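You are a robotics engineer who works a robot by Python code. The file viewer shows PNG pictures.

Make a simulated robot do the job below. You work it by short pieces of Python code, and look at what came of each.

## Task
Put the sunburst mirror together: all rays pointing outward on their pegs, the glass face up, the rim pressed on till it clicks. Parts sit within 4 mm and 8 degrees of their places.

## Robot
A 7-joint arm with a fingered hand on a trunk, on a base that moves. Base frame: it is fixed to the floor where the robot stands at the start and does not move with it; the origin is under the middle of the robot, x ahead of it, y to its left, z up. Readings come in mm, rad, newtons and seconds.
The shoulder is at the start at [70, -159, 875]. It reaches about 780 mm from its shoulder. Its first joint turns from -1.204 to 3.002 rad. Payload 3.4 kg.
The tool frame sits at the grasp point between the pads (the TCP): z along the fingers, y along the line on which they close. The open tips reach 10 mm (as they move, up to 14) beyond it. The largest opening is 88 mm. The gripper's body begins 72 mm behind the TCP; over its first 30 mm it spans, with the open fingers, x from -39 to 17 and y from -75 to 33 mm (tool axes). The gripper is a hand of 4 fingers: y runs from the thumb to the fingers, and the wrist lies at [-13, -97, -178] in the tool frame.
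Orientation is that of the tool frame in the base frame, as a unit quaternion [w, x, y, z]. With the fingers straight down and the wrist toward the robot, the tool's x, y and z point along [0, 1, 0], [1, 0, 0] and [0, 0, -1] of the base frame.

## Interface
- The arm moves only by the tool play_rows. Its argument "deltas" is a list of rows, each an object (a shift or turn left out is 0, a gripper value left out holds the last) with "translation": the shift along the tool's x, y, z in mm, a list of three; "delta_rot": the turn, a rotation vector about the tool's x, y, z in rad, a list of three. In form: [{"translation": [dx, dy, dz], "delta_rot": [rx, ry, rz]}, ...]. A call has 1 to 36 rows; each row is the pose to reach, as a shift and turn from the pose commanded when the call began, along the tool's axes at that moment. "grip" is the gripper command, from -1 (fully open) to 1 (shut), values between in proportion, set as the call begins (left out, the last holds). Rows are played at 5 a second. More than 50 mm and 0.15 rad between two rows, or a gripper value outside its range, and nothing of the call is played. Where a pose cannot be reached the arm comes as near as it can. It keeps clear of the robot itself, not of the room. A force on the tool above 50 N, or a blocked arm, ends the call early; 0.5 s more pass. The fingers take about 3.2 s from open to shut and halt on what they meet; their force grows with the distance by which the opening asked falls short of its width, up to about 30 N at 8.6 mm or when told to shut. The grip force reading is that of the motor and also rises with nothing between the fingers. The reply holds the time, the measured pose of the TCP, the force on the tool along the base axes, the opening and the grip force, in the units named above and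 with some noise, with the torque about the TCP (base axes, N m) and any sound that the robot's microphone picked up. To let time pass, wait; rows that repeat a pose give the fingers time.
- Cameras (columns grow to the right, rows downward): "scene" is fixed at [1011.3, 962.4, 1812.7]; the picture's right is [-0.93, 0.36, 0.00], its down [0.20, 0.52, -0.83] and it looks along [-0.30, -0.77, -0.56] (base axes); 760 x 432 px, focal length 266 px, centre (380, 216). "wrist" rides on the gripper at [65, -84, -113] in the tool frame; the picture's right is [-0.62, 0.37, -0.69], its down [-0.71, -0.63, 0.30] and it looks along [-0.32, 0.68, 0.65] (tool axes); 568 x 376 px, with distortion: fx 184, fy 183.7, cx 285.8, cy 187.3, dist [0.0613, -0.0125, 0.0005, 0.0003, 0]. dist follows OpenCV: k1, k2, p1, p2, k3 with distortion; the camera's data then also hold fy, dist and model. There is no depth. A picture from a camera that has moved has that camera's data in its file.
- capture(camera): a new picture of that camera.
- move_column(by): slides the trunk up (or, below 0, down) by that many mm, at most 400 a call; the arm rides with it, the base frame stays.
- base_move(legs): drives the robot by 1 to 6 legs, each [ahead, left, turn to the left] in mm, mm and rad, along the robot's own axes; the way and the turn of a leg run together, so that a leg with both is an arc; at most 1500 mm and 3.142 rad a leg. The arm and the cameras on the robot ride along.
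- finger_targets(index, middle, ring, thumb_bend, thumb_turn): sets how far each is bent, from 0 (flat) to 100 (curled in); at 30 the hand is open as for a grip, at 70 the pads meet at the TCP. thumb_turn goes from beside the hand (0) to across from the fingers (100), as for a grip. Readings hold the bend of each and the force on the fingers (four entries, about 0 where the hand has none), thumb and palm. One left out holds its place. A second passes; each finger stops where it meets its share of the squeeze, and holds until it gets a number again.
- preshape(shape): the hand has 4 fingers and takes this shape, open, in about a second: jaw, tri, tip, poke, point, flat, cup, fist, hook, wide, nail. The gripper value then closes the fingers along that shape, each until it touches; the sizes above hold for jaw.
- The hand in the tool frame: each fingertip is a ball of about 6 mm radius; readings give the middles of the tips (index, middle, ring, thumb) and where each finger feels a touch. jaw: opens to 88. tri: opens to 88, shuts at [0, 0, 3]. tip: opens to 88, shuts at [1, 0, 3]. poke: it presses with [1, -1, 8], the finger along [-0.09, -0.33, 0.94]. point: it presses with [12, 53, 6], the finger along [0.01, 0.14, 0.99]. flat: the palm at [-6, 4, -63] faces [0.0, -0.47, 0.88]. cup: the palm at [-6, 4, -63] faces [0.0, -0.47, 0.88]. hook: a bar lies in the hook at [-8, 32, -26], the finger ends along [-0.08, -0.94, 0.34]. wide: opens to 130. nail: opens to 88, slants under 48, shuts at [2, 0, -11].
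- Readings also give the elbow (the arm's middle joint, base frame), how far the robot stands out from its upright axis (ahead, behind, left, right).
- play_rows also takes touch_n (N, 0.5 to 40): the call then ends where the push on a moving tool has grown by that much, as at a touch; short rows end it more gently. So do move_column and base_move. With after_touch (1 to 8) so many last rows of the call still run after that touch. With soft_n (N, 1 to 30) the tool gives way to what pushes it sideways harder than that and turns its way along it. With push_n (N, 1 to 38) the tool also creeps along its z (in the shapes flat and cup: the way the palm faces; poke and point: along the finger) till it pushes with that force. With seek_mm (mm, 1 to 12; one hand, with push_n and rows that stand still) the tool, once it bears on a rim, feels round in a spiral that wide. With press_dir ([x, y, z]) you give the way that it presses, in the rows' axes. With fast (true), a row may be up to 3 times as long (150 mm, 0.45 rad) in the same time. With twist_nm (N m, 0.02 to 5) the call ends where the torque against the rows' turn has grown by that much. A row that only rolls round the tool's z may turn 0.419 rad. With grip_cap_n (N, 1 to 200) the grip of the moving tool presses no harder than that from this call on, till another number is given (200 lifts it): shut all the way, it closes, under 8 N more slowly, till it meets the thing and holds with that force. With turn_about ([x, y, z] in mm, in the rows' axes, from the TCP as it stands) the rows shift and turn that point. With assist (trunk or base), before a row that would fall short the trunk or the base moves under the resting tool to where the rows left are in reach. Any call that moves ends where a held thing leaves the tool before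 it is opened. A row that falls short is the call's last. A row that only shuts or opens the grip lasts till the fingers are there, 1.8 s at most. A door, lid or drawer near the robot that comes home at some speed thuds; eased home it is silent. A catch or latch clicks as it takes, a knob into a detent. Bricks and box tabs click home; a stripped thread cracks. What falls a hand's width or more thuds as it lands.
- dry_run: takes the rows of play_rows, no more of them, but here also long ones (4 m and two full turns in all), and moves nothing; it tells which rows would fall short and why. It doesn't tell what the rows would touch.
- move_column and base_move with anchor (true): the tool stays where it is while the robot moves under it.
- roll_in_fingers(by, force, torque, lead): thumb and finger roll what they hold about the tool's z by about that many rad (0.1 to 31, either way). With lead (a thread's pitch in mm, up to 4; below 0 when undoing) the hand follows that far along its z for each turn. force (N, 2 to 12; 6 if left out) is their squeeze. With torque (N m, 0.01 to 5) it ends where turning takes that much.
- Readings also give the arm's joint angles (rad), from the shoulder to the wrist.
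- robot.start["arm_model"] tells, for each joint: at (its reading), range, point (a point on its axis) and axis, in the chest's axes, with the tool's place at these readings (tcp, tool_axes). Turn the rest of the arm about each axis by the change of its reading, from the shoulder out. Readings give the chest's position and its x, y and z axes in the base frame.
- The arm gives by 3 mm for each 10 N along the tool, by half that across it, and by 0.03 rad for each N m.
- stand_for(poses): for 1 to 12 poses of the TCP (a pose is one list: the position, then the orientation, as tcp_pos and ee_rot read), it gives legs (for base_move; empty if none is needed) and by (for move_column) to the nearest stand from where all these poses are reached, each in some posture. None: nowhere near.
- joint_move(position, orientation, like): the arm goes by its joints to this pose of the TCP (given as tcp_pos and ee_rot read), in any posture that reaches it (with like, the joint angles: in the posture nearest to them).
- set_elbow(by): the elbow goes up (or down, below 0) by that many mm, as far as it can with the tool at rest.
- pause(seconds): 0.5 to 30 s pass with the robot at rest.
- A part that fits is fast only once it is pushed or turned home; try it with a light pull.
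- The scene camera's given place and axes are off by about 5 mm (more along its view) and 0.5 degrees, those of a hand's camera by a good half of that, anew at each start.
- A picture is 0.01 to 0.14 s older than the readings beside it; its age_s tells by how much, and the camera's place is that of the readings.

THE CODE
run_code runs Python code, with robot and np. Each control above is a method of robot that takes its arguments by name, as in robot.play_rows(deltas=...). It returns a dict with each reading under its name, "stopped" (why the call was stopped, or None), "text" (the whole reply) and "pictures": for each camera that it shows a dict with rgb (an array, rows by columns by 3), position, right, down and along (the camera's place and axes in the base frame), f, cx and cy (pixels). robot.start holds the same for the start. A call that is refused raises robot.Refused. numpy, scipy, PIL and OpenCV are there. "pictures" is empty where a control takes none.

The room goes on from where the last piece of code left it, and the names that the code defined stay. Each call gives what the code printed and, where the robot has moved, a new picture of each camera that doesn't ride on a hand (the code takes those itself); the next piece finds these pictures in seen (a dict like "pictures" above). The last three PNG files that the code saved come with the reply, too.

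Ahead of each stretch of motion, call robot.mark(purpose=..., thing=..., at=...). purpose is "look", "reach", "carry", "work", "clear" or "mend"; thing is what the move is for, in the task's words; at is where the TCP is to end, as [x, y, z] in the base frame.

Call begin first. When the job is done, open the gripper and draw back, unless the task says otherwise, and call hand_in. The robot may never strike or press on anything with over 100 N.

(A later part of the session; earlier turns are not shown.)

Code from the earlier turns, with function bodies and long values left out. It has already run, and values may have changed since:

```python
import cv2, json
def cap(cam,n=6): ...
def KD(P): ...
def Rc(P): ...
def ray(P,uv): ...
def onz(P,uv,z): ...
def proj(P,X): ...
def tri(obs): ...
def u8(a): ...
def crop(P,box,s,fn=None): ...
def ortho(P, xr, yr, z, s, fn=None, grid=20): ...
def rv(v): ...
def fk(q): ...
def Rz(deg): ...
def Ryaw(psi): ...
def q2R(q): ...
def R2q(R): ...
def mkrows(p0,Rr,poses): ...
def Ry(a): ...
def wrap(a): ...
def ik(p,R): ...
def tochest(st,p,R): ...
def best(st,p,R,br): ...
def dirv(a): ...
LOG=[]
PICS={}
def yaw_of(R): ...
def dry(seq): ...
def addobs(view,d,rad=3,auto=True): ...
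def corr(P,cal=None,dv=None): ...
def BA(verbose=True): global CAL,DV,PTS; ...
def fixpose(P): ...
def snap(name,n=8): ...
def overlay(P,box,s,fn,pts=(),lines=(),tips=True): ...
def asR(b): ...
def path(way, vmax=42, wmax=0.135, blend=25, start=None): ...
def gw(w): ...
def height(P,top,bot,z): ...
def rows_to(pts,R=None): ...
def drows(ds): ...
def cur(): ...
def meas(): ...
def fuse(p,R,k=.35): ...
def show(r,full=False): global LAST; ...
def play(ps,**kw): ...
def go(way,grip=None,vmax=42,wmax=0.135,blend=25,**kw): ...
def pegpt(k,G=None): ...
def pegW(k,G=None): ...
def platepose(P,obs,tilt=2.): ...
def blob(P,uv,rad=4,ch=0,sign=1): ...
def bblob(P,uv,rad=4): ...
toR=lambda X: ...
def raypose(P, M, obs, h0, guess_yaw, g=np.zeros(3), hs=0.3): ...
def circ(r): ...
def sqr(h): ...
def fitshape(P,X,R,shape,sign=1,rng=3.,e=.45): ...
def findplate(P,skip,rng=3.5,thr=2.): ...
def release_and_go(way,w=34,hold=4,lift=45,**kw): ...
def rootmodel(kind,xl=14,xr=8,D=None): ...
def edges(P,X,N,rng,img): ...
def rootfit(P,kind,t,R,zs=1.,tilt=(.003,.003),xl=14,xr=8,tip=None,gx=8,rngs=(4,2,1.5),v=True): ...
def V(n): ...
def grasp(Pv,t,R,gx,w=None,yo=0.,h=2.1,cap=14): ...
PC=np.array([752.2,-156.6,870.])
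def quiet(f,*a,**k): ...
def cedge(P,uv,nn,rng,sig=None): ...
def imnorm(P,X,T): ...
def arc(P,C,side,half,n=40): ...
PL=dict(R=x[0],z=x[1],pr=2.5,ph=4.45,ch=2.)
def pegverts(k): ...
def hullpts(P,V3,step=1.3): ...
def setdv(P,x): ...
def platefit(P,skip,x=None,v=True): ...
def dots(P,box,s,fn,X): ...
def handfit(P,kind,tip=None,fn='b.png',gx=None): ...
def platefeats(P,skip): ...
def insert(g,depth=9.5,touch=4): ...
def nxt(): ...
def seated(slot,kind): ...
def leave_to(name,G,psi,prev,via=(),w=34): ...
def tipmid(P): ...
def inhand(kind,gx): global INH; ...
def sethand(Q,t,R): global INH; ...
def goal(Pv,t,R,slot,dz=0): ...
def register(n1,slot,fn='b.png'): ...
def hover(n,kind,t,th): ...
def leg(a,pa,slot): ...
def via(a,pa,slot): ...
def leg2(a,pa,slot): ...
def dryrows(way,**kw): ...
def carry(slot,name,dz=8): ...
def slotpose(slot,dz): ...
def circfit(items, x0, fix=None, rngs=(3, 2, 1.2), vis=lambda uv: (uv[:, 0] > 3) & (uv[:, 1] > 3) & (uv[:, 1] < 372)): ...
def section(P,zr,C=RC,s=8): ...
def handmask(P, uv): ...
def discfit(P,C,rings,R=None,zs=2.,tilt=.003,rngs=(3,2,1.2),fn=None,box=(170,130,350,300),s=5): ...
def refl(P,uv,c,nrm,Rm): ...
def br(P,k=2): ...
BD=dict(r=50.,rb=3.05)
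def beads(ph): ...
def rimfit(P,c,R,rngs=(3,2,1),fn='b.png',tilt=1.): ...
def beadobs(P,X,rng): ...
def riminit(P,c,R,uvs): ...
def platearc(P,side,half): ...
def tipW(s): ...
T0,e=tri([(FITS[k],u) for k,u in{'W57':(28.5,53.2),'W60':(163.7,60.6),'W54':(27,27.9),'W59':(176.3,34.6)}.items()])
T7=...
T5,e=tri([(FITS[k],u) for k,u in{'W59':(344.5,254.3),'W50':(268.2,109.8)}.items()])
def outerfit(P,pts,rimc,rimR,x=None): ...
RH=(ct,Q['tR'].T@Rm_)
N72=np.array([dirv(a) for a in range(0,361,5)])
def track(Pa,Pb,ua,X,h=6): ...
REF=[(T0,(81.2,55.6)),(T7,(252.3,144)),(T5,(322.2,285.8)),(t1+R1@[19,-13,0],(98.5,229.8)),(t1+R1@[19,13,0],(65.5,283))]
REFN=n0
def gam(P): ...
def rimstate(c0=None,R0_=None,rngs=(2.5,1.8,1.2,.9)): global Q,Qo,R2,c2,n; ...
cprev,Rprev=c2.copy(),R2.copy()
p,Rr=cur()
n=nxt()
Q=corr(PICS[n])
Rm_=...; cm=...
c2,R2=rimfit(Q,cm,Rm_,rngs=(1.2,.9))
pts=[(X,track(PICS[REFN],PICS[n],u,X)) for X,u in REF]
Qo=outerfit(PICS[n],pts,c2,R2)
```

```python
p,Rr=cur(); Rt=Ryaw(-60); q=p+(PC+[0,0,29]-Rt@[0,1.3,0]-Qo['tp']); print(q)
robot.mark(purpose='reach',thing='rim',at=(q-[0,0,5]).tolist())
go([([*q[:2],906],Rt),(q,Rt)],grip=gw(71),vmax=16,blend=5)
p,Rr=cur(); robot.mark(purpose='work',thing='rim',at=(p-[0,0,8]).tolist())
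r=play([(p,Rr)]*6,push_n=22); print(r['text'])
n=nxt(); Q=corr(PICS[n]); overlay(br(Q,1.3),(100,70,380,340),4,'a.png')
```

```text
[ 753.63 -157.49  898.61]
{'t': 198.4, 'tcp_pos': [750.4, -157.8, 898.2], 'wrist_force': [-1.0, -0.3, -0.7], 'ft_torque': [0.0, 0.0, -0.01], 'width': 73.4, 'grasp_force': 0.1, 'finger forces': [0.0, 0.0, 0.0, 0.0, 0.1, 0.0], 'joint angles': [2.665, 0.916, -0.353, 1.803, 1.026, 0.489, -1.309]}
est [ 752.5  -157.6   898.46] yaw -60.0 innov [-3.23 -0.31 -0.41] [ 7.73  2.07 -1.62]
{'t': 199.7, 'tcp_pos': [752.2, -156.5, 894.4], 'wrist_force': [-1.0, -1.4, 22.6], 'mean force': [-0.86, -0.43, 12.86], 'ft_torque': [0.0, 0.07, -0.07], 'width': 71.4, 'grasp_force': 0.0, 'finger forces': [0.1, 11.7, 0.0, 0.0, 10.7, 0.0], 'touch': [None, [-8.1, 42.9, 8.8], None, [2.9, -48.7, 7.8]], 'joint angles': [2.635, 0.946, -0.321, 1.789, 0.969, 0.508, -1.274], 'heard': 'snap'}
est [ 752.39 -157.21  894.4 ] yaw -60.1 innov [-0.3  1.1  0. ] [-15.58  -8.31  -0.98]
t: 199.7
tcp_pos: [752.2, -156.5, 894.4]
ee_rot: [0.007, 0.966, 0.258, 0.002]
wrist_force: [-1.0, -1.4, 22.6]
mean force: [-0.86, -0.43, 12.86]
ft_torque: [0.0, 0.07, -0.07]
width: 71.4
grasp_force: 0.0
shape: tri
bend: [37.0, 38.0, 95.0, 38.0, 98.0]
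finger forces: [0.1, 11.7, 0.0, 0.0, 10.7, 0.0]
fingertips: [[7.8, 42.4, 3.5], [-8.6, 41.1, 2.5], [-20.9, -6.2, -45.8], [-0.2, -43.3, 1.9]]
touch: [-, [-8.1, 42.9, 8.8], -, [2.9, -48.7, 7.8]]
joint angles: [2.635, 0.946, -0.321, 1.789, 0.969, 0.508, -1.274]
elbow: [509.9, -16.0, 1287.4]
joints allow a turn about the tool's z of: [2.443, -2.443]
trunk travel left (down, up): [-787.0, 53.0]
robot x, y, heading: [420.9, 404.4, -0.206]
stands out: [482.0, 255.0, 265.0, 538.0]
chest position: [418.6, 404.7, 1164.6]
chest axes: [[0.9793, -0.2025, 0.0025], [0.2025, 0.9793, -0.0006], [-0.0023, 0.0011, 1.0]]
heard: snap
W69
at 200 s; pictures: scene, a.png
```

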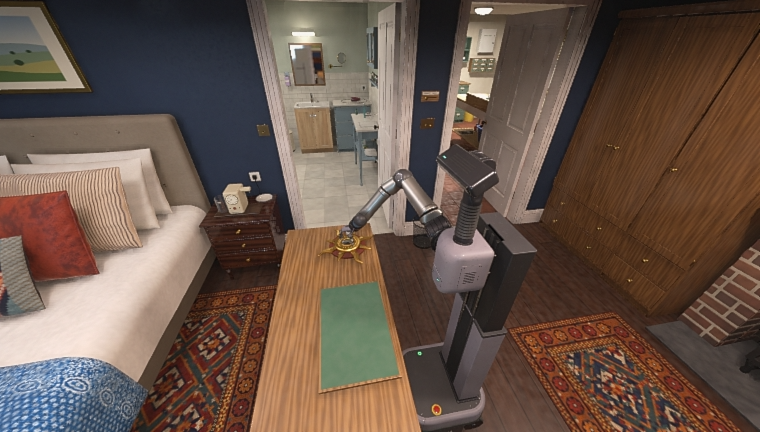

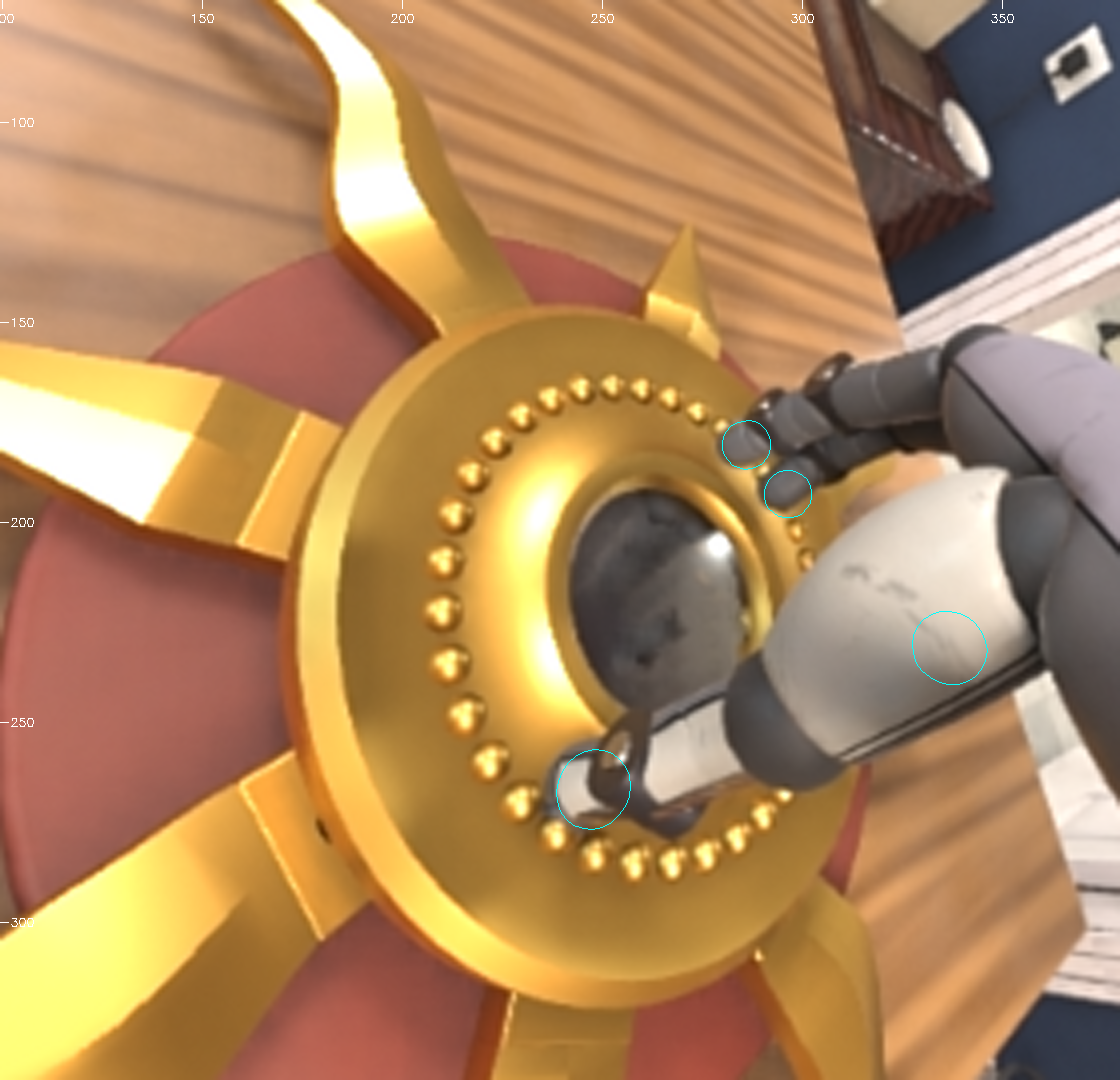

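```python
import inspect
print(cur())
print(c2,R2)
print(list(PICS)[-6:])
```

```text
(array([ 752.39, -157.21,  894.4 ]), array([[ 0.87,  0.5 ,  0.  ],
       [ 0.5 , -0.87, -0.  ],
       [ 0.  ,  0.  , -1.  ]]))
[ 753.14 -158.84  881.54] [[ 0.8   0.6   0.01]
 [-0.6   0.8   0.01]
 [-0.   -0.01  1.  ]]
['W64', 'W65', 'W66', 'W67', 'W68', 'W69']
at 200 s; pictures: none, as the robot has not moved
```

```python
n=nxt(); P=PICS[n]
print(P['read']['text'])
from PIL import Image
Image.fromarray(np.clip(P['rgb'],0,255).astype(np.uint8)).resize((1704,1128),Image.LANCZOS).save('a.png')
print(REF if 'REF' in globals() else None, REFN if 'REFN' in globals() else None)
```

```text
W70
taken
[(array([ 922.25, -120.91,  864.62]), (81.2, 55.6)), (array([ 859.7 , -237.85,  862.69]), (252.3, 144)), (array([ 673.57, -267.1 ,  861.79]), (322.2, 285.8)), (array([ 809.19, -102.23,  871.  ]), (98.5, 229.8)), (array([788.4 , -86.61, 871.01]), (65.5, 283))] W65
at 200 s; pictures: a.png
```

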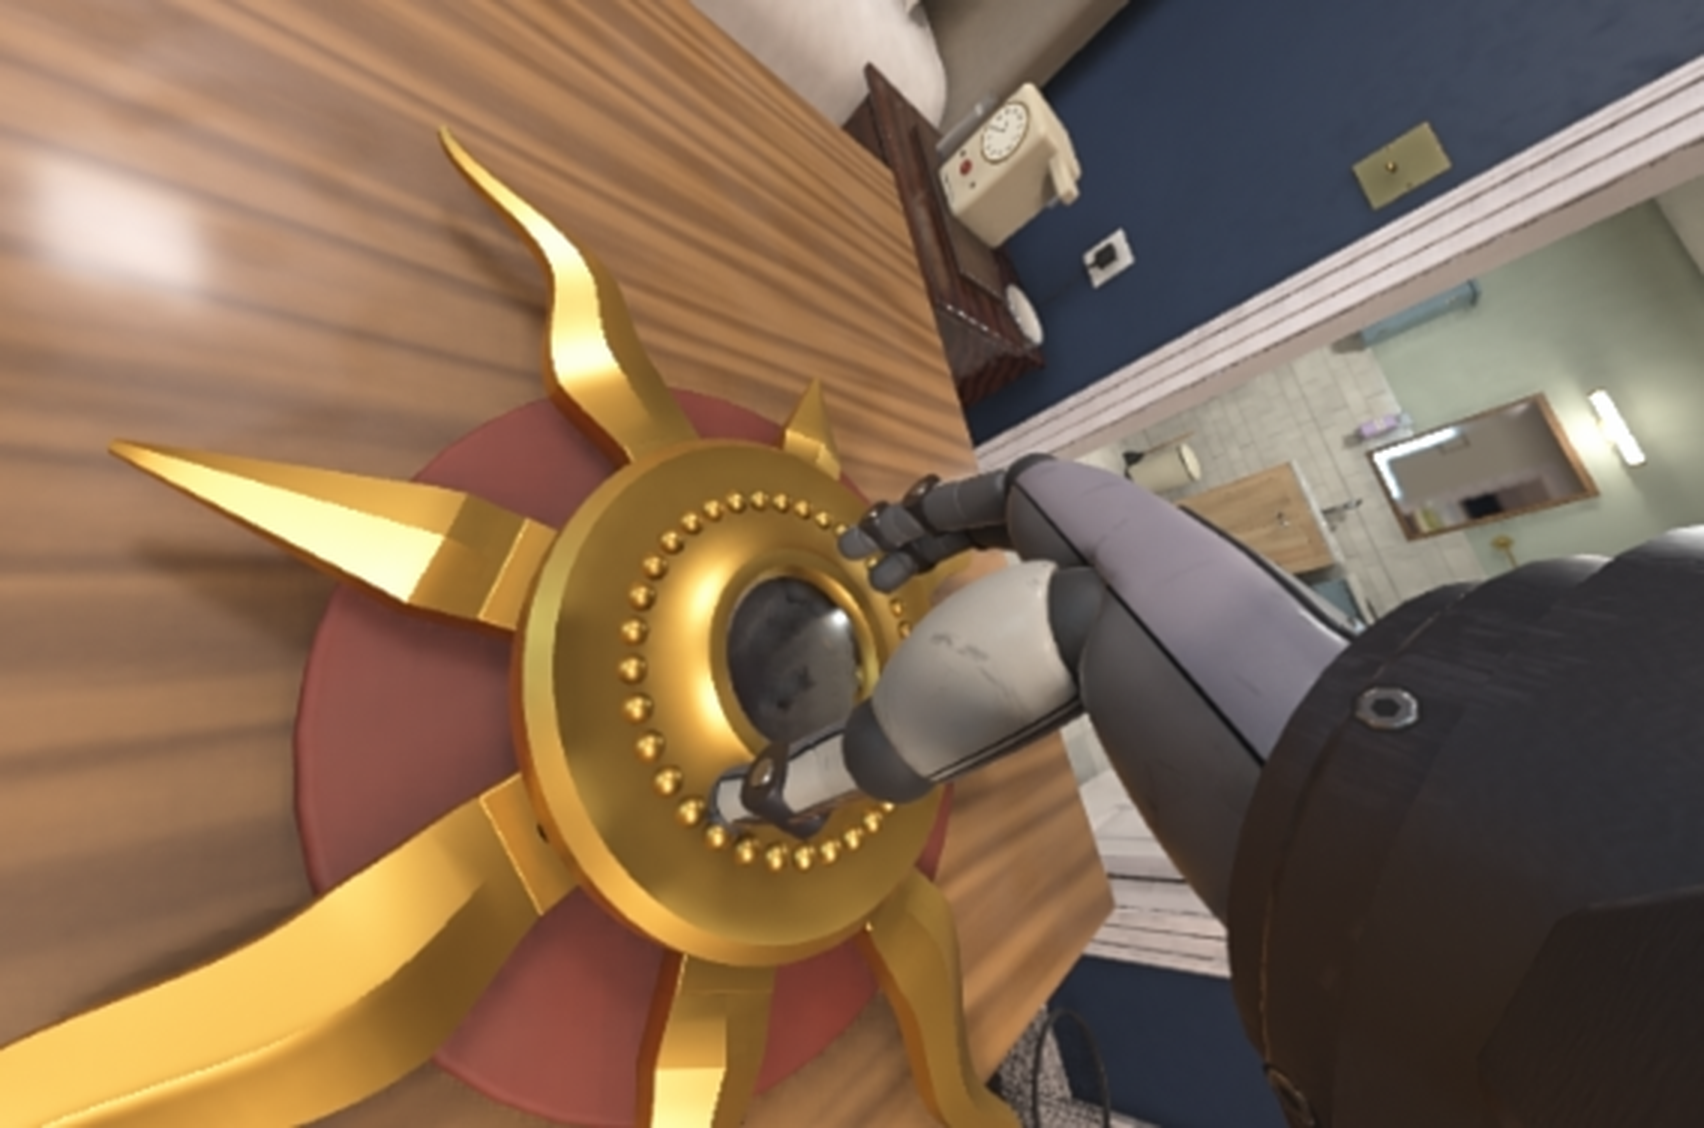

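```python
print(LOG[-1]['text'] if isinstance(LOG[-1],dict) else LOG[-1])
for n in ['W67','W68','W69','W70']:
    print(n,PICS[n]['tp'])
ims=[np.clip(PICS[n]['rgb'],0,255).astype(np.uint8)[:, :340] for n in ['W65','W68','W70']]
Image.fromarray(np.hstack(ims)).resize((340*3*2,376*2),Image.LANCZOS).save('a.png')
```

```text
t: 199.7
tcp_pos: [752.2, -156.5, 894.4]
ee_rot: [0.007, 0.966, 0.258, 0.002]
wrist_force: [-1.0, -1.4, 22.6]
mean force: [-0.86, -0.43, 12.86]
ft_torque: [0.0, 0.07, -0.07]
width: 71.4
grasp_force: 0.0
shape: tri
bend: [37.0, 38.0, 95.0, 38.0, 98.0]
finger forces: [0.1, 11.7, 0.0, 0.0, 10.7, 0.0]
fingertips: [[7.8, 42.4, 3.5], [-8.6, 41.1, 2.5], [-20.9, -6.2, -45.8], [-0.2, -43.3, 1.9]]
touch: [-, [-8.1, 42.9, 8.8], -, [2.9, -48.7, 7.8]]
joint angles: [2.635, 0.946, -0.321, 1.789, 0.969, 0.508, -1.274]
elbow: [509.9, -16.0, 1287.4]
joints allow a turn about the tool's z of: [2.443, -2.443]
trunk travel left (down, up): [-787.0, 53.0]
robot x, y, heading: [420.9, 404.4, -0.206]
stands out: [482.0, 255.0, 265.0, 538.0]
chest position: [418.6, 404.7, 1164.6]
chest axes: [[0.9793, -0.2025, 0.0025], [0.2025, 0.9793, -0.0006], [-0.0023, 0.0011, 1.0]]
heard: snap
W67 [ 774.4 -201.6  891.1]
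W68 [ 774.1 -201.9  908. ]
W69 [ 752.2 -156.5  894.4]
W70 [ 752.2 -156.5  894.4]
at 200 s; pictures: none, as the robot has not moved
```

```python
res={}
for n in ['W68','W70']:
    pts=[]
    for X,u in REF[:3]:
        pts.append((X,track(PICS[REFN],PICS[n],u,X[None] if X.ndim==1 else X)))
    print()
    pts2=pts[:2] if n=='W70' else pts
    try:
        Q=outerfit(PICS[n],pts2,c2,R2)
        c,R=rimfit(Q,PC+[0,0,12],R2,rngs=(3,2,1),fn='b_%s.png'%n)
        print(n,'rel',c-PC); res[n]=(c,R,Q)
    except Exception as e:
        print(n,e)
```

```text
[74.93 57.12] 0.955; [246.33 143.59] 0.988; [316.07 283.54] 0.981; 
dv [-0.53  1.63  0.85 -0.94  0.91 -1.4 ] pts [-0.24  0.28  0.92 -0.18  0.06  0.16] edges [(19, 0.0), (8, 0.0), (8, -0.1)]
rim [ 752.35 -157.3   882.35] normal deg [0.55 0.44] n 32 w 0.92 mad 0.22 in tool [  3.33 -46.82  28.26]
W68 rel [ 0.15 -0.7  12.35]
[147.14  39.59] 0.422; [274.02 119.26] 0.761; [339.2  249.13] 0.525; 
dv [  0.64   5.56  -0.56   7.83  -0.27 -34.26] pts [ 0.12 -1.02 -1.28  1.4 ] edges [(30, 0.07), (6, 0.29), (4, -0.3)]
rim [ 749.76 -148.21  891.95] normal deg [  6.17 -10.28] n 19 w 0.28 mad 0.06 in tool [ 1.11 -1.03  1.06]
W70 rel [-2.44  8.39 21.95]
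at 200 s; pictures: b_W68.png, b_W70.png
```

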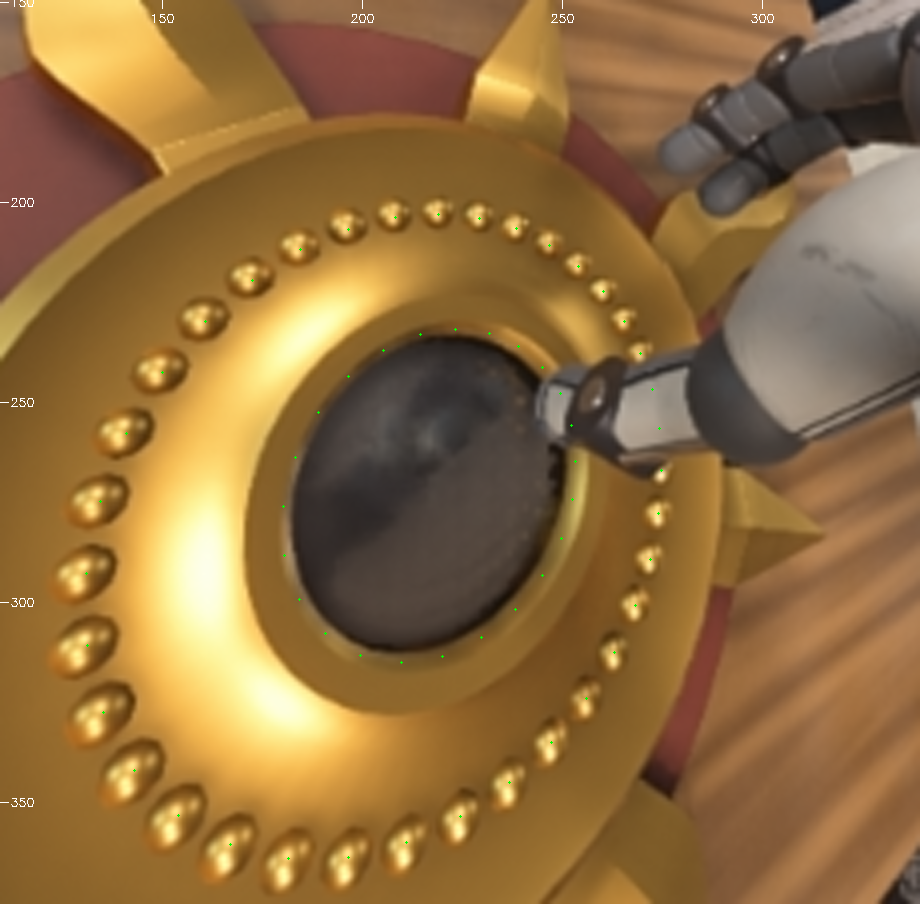

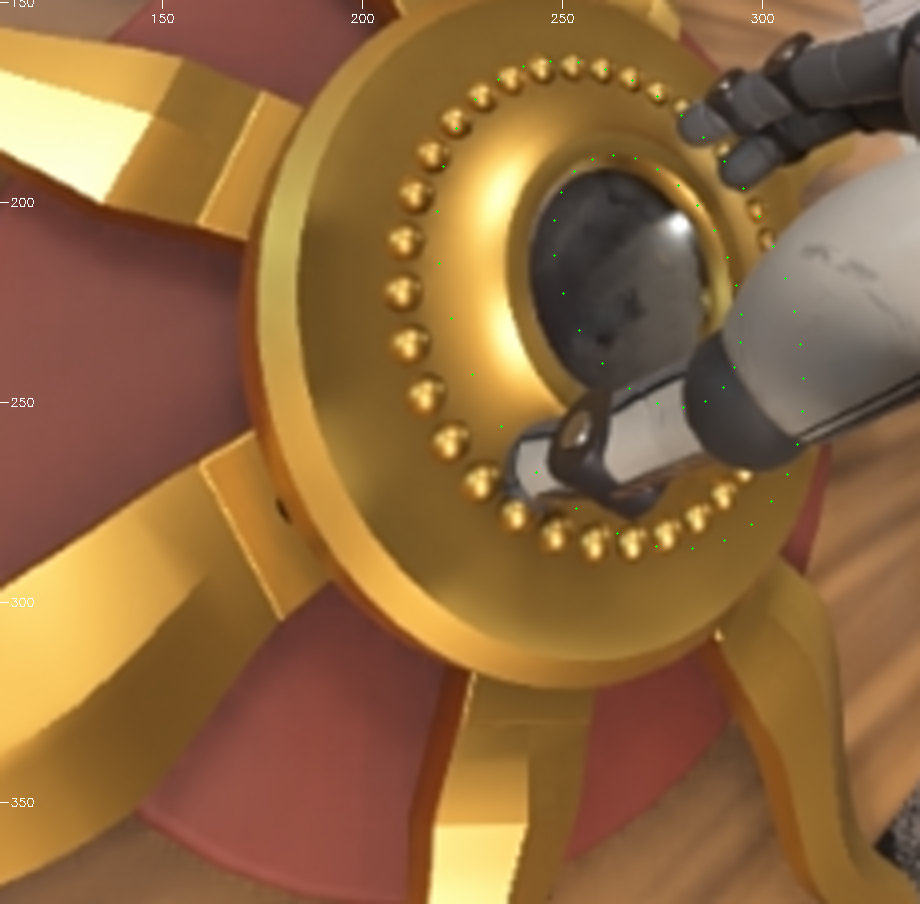

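```python
def patch(P,u,h=12,s=14,mark=None):
    A=cv2.getRectSubPix(P['rgb'].astype(np.float32),(2*h+1,2*h+1),tuple(map(float,u)))
    A=cv2.resize(A,None,fx=s,fy=s,interpolation=cv2.INTER_CUBIC); A=np.clip(A,0,255).astype(np.uint8).copy()
    c=int((h+.5)*s); cv2.circle(A,(c,c),2,(0,255,0),-1); return A
print(T0,T7,T5)
r1=[patch(PICS['W65'],u) for X,u in REF]
g=[(147.3,42),(271.7,126.3),(339,249),(175.5,172.7),(159,206.5)]
r2=[patch(PICS['W70'],u) for u in g]
Image.fromarray(np.vstack([np.hstack(r1),np.hstack(r2)])).save('a.png')
print([proj(corr(PICS['W70']),X)[0] for X,u in REF])
```

```text
[ 922.25 -120.91  864.62] [ 859.7  -237.85  862.69] [ 673.57 -267.1   861.79]
[array([146.  ,  41.18]), array([271.66, 125.46]), array([334.55, 251.51]), array([171.92, 171.79]), array([154.7 , 206.03])]
at 200 s; pictures: a.png
```

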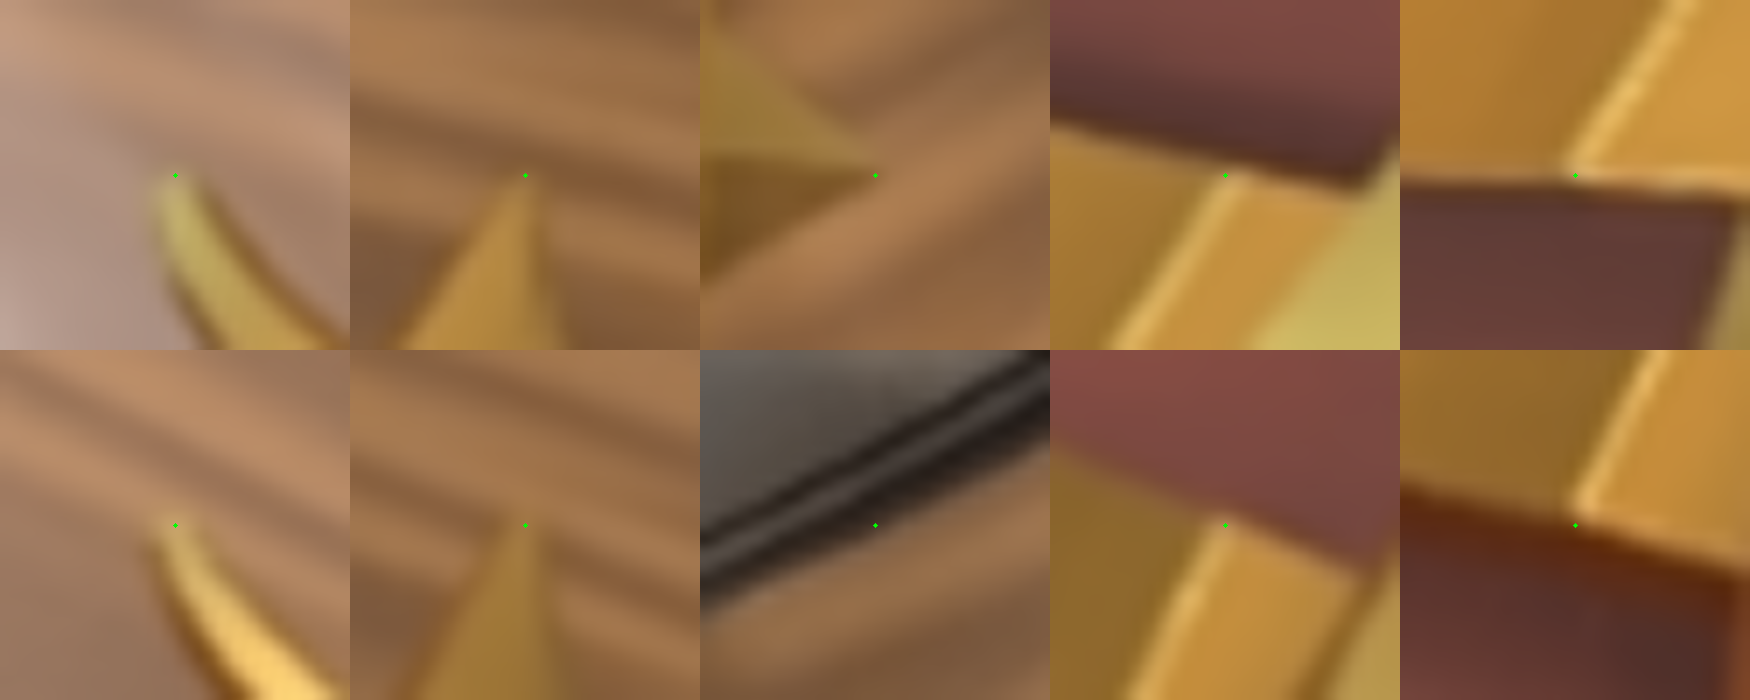

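```python
P=PICS['W70']
pts=[(REF[0][0],np.array([147.0,41.6])),(REF[1][0],np.array([271.7,125.5])),(REF[3][0],np.array([175.2,172.4])),(REF[4][0],np.array([159.2,205.7]))]
Q=outerfit(P,pts,c2,R2)
uvs=np.array([(402,293),(451,441),(595,545),(697,518),(431,154),(542,68),(657,92)])/4+[110,150]-.375
c,R=riminit(Q,PC+[0,0,11],res['W68'][1],uvs)
c,R=rimfit(Q,c,R,rngs=(2,1,1),fn='b.png'); print('rel',c-PC)
res['W70']=(c,R,Q)
# same five references for the picture before the press
pts=[(X,track(PICS[REFN],PICS['W68'],u,X[None])) for X,u in REF]
Q=outerfit(PICS['W68'],pts,c2,R2); c,R=rimfit(Q,*res['W68'][:2],rngs=(2,1),fn=None); print('before rel',c-PC)
```

```text
dv [ 0.69  2.1  -0.64 -2.36 -0.96 -7.63] pts [ 0.04 -0.12  0.37 -0.46 -0.56 -0.55 -0.94  0.22] edges [(28, 0.09), (8, -0.05), (9, -0.1)]
[ 0.12 -0.29 -0.22  0.45 -0.01 -0.29  0.07  0.08  0.22 -0.04 -0.21  0.18  0.04 -0.11]
rim [ 752.23 -156.39  881.66] normal deg [0.67 0.8 ] n 21 w 0.85 mad 0.14 in tool [-0.85  1.39 12.37]
rel [ 0.03  0.21 11.66]
[74.93 57.12] 0.955; [246.33 143.59] 0.988; [316.07 283.54] 0.981; [ 90.2  226.82] 0.998; [ 57.5 278.1] 0.989; dv [ 0.2   2.61  0.76 -3.08  2.88 -5.66] pts [ 0.03  0.41  1.06 -0.32  0.13 -0.66 -0.18 -0.67 -1.89  0.24] edges [(18, 0.15), (7, -0.1), (7, -0.1)]
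rim [ 752.55 -156.48  882.44] normal deg [0.67 0.53] n 32 w 0.92 mad 0.23 in tool [  3.33 -46.82  28.28]
before rel [ 0.35  0.12 12.44]
at 200 s; pictures: b.png
```

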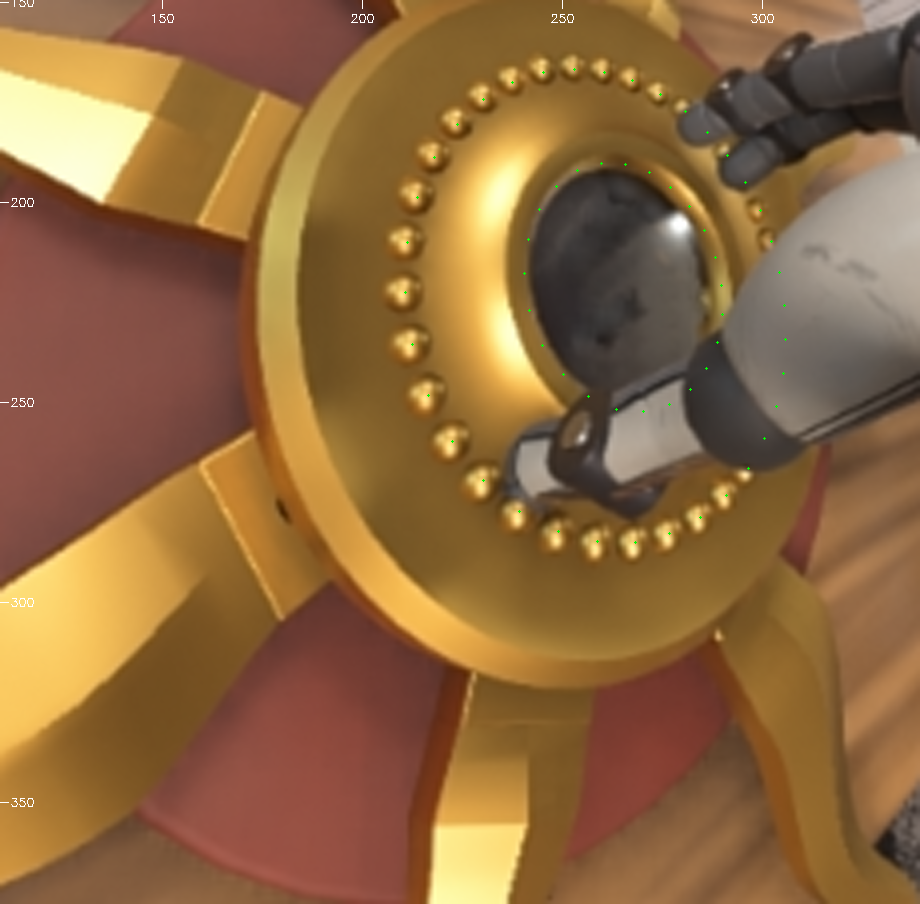

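```python
for r in LOG[-12:]:
    t=r['text'].split('\n')
    print(' | '.join(l for l in t if l.split(':')[0] in('t','tcp_pos','wrist_force','mean force','width','grasp_force','shape','finger forces','fingertips','touch','heard','stopped','ft_torque')), r['stopped']); print()
print([(r['t'],[l for l in r['text'].split('\n') if 'heard' in l]) for r in LOG if 'heard' in r['text']])
print(BD,PL)
for n in ['W61','W62','W63','W64','W65','W66','W67']: print(n,PICS[n]['tp'],PICS[n]['last']['t'])
ims=[np.clip(PICS[n]['rgb'],0,255).astype(np.uint8)[130:, 100:350] for n in ['W65','W67']]
Image.fromarray(np.hstack(ims)).resize((500*4,246*4),Image.LANCZOS).save('a.png')
```

```text
t: 175.4 | tcp_pos: [748.5, -152.9, 883.8] | wrist_force: [0.7, -0.7, -0.3] | ft_torque: [-0.01, -0.03, 0.0] | width: 68.4 | grasp_force: 0.1 | shape: tri | finger forces: [0.0, 0.3, 0.0, 0.0, 0.1, 0.0] | fingertips: [[8.8, 40.4, 2.7], [-6.8, 40.6, 4.3], [-20.7, -6.1, -47.0], [0.6, -40.4, 3.0]] | touch: [-, [-5.8, 36.5, 6.9], -, -] None

t: 176.8 | tcp_pos: [747.6, -155.3, 914.4] | wrist_force: [0.1, 0.1, 0.1] | ft_torque: [0.0, 0.02, 0.0] | width: 67.8 | grasp_force: 0.0 | shape: tri | finger forces: [0.1, 0.0, 0.0, 0.0, 0.1, 0.0] | fingertips: [[8.8, 40.4, 2.7], [-6.3, 39.1, 2.6], [-20.7, -6.1, -47.0], [0.6, -40.4, 3.0]] None

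t: 180.8 | tcp_pos: [938.1, 264.9, 895.8] | wrist_force: [0.4, -0.1, -0.7] | ft_torque: [0.02, 0.0, 0.01] | width: 55.6 | grasp_force: 0.1 | shape: tri | finger forces: [0.0, 0.0, 0.0, 0.0, 0.0, 0.0] | fingertips: [[7.8, 34.0, 2.8], [-7.0, 33.6, 2.6], [-20.3, -5.8, -45.8], [-0.2, -33.8, 3.1]] None

t: 182.9 | tcp_pos: [934.9, 264.9, 874.4] | wrist_force: [-0.3, -1.0, 1.5] | ft_torque: [-0.03, -0.03, 0.02] | width: 55.8 | grasp_force: 0.1 | shape: tri | finger forces: [0.0, 1.2, 0.0, 0.0, 0.1, 0.0] | fingertips: [[6.8, 32.8, 3.1], [-8.1, 34.5, 3.5], [-20.3, -5.8, -45.8], [-0.2, -33.8, 3.1]] | touch: [-, [-9.6, 34.2, 10.0], -, -] stopped in row 8: the force on the tool changed by as much as was asked; the commanded pose now lies on the row's line, as far along as the tool got

t: 184.8 | tcp_pos: [936.6, 264.2, 873.7] | wrist_force: [-0.1, -0.2, -0.4] | mean force: [-0.19, 0.05, -0.16] | ft_torque: [-0.05, -0.02, 0.06] | width: 34.7 | grasp_force: 17.9 | shape: tri | finger forces: [8.7, 8.8, 0.0, 0.1, 17.5, 0.0] | fingertips: [[7.9, 22.6, 3.5], [-6.5, 24.0, 2.7], [-21.3, -5.4, -51.8], [0.9, -26.7, 2.6]] | touch: [[8.1, 20.7, 3.0], [-7.6, 21.4, 3.4], -, [1.0, -23.2, 1.8]] None

t: 186.6 | tcp_pos: [936.5, 265.4, 923.0] | wrist_force: [-0.3, -0.3, -0.8] | ft_torque: [0.0, -0.06, -0.01] | width: 34.6 | grasp_force: 17.9 | shape: tri | finger forces: [8.6, 8.9, 0.0, 0.1, 17.5, 0.0] | fingertips: [[7.9, 22.6, 3.5], [-6.5, 24.0, 2.7], [-21.7, -3.4, -55.0], [0.9, -26.7, 2.6]] | touch: [[7.7, 20.4, 2.3], [-6.6, 21.3, 2.7], -, [0.4, -23.5, 2.2]] None

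t: 191.3 | tcp_pos: [778.3, -200.7, 903.0] | wrist_force: [0.8, 0.6, -2.3] | ft_torque: [-0.07, -0.02, -0.03] | width: 34.2 | grasp_force: 18.0 | shape: tri | finger forces: [8.7, 8.8, 0.1, 0.0, 17.6, 0.0] | fingertips: [[7.9, 22.6, 3.5], [-6.5, 24.0, 2.7], [-21.7, -3.4, -55.0], [0.2, -26.8, 3.5]] | touch: [[7.0, 20.3, 3.1], [-6.7, 21.1, 3.0], -, [0.7, -23.1, 1.7]] None

t: 192.4 | tcp_pos: [774.6, -201.7, 894.1] | wrist_force: [0.6, -0.8, -0.3] | ft_torque: [-0.06, 0.01, -0.02] | width: 34.2 | grasp_force: 18.5 | shape: tri | finger forces: [8.7, 8.9, 0.1, 0.0, 17.6, 0.0] | fingertips: [[7.9, 22.6, 3.5], [-6.5, 24.0, 2.7], [-21.7, -3.4, -55.0], [0.2, -26.8, 3.5]] | touch: [[6.8, 19.7, 2.7], [-8.0, 21.1, 3.2], -, [0.7, -23.5, 2.6]] None

t: 194.1 | tcp_pos: [774.4, -201.6, 891.1] | wrist_force: [0.7, -0.3, -0.7] | ft_torque: [-0.03, -0.03, 0.0] | width: 34.2 | grasp_force: 17.7 | shape: tri | finger forces: [8.8, 8.8, 0.0, 0.0, 18.6, 0.1] | fingertips: [[7.9, 22.6, 3.5], [-6.5, 24.0, 2.7], [-21.7, -3.4, -55.0], [1.0, -26.6, 3.3]] | touch: [[7.4, 20.1, 3.1], [-7.1, 20.9, 3.1], -, [0.5, -23.3, 2.4]] stopped in row 6: the force on the tool changed by as much as was asked; the commanded pose now lies on the row's line, as far along as the tool got

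t: 196.8 | tcp_pos: [774.1, -201.9, 908.0] | wrist_force: [0.2, 0.1, -0.5] | ft_torque: [0.02, -0.01, 0.01] | width: 51.4 | grasp_force: 0.0 | shape: tri | finger forces: [0.1, 0.0, 0.1, 0.0, 0.0, 0.0] | fingertips: [[7.9, 31.5, 3.0], [-6.6, 31.4, 4.6], [-20.9, -6.2, -45.8], [-0.1, -32.3, 3.6]] None

t: 198.4 | tcp_pos: [750.4, -157.8, 898.2] | wrist_force: [-1.0, -0.3, -0.7] | ft_torque: [0.0, 0.0, -0.01] | width: 73.4 | grasp_force: 0.1 | shape: tri | finger forces: [0.0, 0.0, 0.0, 0.0, 0.1, 0.0] | fingertips: [[7.8, 42.4, 3.5], [-6.6, 41.3, 3.8], [-20.9, -6.2, -45.8], [0.4, -42.0, 2.4]] None

t: 199.7 | tcp_pos: [752.2, -156.5, 894.4] | wrist_force: [-1.0, -1.4, 22.6] | mean force: [-0.86, -0.43, 12.86] | ft_torque: [0.0, 0.07, -0.07] | width: 71.4 | grasp_force: 0.0 | shape: tri | finger forces: [0.1, 11.7, 0.0, 0.0, 10.7, 0.0] | fingertips: [[7.8, 42.4, 3.5], [-8.6, 41.1, 2.5], [-20.9, -6.2, -45.8], [-0.2, -43.3, 1.9]] | touch: [-, [-8.1, 42.9, 8.8], -, [2.9, -48.7, 7.8]] | heard: snap None

[(199.7, ['heard: snap'])]
{'r': 50.0, 'rb': 3.35} {'R': np.float64(99.78577199929352), 'z': np.float64(-9.982710563035587), 'pr': 2.37, 'ph': 4.4, 'ch': 2.0}
W61 [938.1 264.9 895.8] 180.8
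W62 [934.9 264.9 874.4] 182.9
W63 [936.6 264.2 873.7] 184.8
W64 [936.5 265.4 923. ] 186.6
W65 [ 778.3 -200.7  903. ] 191.3
W66 [ 774.6 -201.7  894.1] 192.4
W67 [ 774.4 -201.6  891.1] 194.1
at 200 s; pictures: a.png
```

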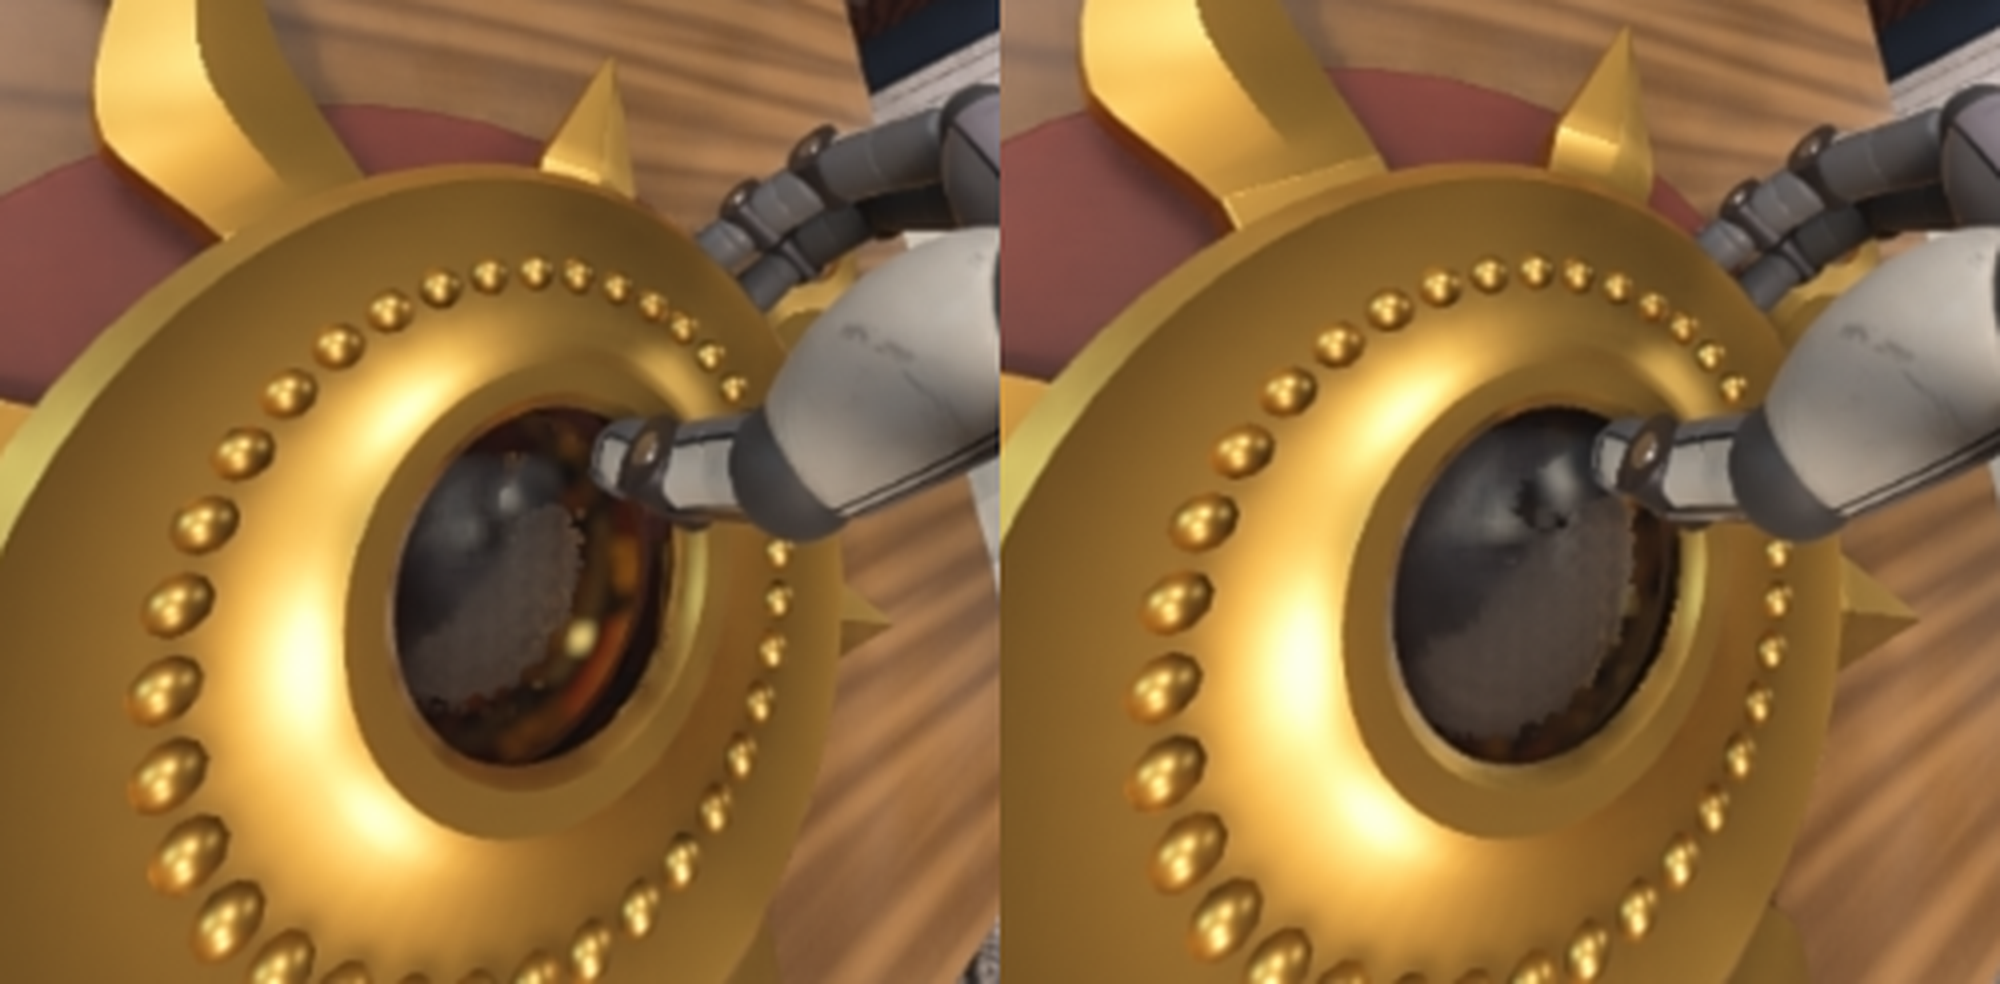

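```python
for n in ['W67','W66','W65']:
    P=corr(PICS[n]); c0=P['tp']+P['tR']@np.array([3,-48,4.])
    uvs=np.array([(178,606),(186,868),(338,346),(535,272),(709,353),(771,574),(736,813)])/4+[100,130]-.375
    best=None
    for dz in(0,3,6,9):
      for ph in (-3,0,3):
        import io,contextlib
        with contextlib.redirect_stdout(io.StringIO()):
            c,R=riminit(P,P['tp']+P['tR']@np.array([3,-48,dz]),rv(np.array([0,0,np.radians(ph)]))@res['W68'][1],uvs)
        uv=proj(P,c+beads(0)@R.T); e=np.mean([np.linalg.norm(uv-u,axis=1).min() for u in uvs])
        if best is None or e<best[0]: best=(e,c,R)
    print(n,best[0]); rimfit(P,best[1],best[2],rngs=(2,1),fn=None)
ims=[np.clip(PICS[n]['rgb'],0,255).astype(np.uint8)[130:, 100:350] for n in ['W60','W61']]
Image.fromarray(np.hstack(ims)).resize((500*4,246*4),Image.LANCZOS).save('a.png')
crop(PICS['W70'],(165,135,325,335),6,'b.png')
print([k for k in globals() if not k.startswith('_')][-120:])
```

```text
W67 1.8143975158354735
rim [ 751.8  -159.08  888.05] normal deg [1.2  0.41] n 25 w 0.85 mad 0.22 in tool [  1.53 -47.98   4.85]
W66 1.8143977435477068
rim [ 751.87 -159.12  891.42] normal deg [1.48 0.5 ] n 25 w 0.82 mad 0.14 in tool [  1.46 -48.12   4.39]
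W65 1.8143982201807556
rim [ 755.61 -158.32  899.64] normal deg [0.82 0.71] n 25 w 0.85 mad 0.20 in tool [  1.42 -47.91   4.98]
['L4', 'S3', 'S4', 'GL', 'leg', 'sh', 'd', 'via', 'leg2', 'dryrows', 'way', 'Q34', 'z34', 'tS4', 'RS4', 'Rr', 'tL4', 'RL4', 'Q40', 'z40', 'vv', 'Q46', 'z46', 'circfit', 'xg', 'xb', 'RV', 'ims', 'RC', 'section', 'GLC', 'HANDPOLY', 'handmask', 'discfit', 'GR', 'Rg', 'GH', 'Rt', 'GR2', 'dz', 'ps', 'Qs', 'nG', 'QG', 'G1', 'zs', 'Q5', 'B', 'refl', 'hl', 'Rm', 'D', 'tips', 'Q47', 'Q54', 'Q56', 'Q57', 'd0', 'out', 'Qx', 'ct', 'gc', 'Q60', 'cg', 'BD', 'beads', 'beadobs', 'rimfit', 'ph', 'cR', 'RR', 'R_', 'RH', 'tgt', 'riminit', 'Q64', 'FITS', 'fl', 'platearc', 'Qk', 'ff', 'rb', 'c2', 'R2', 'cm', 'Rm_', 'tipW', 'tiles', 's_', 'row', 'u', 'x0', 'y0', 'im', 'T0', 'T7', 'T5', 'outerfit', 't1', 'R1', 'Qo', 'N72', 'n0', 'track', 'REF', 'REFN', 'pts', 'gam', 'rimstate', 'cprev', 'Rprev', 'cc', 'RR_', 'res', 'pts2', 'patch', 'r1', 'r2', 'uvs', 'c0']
at 200 s; pictures: a.png, b.png
```

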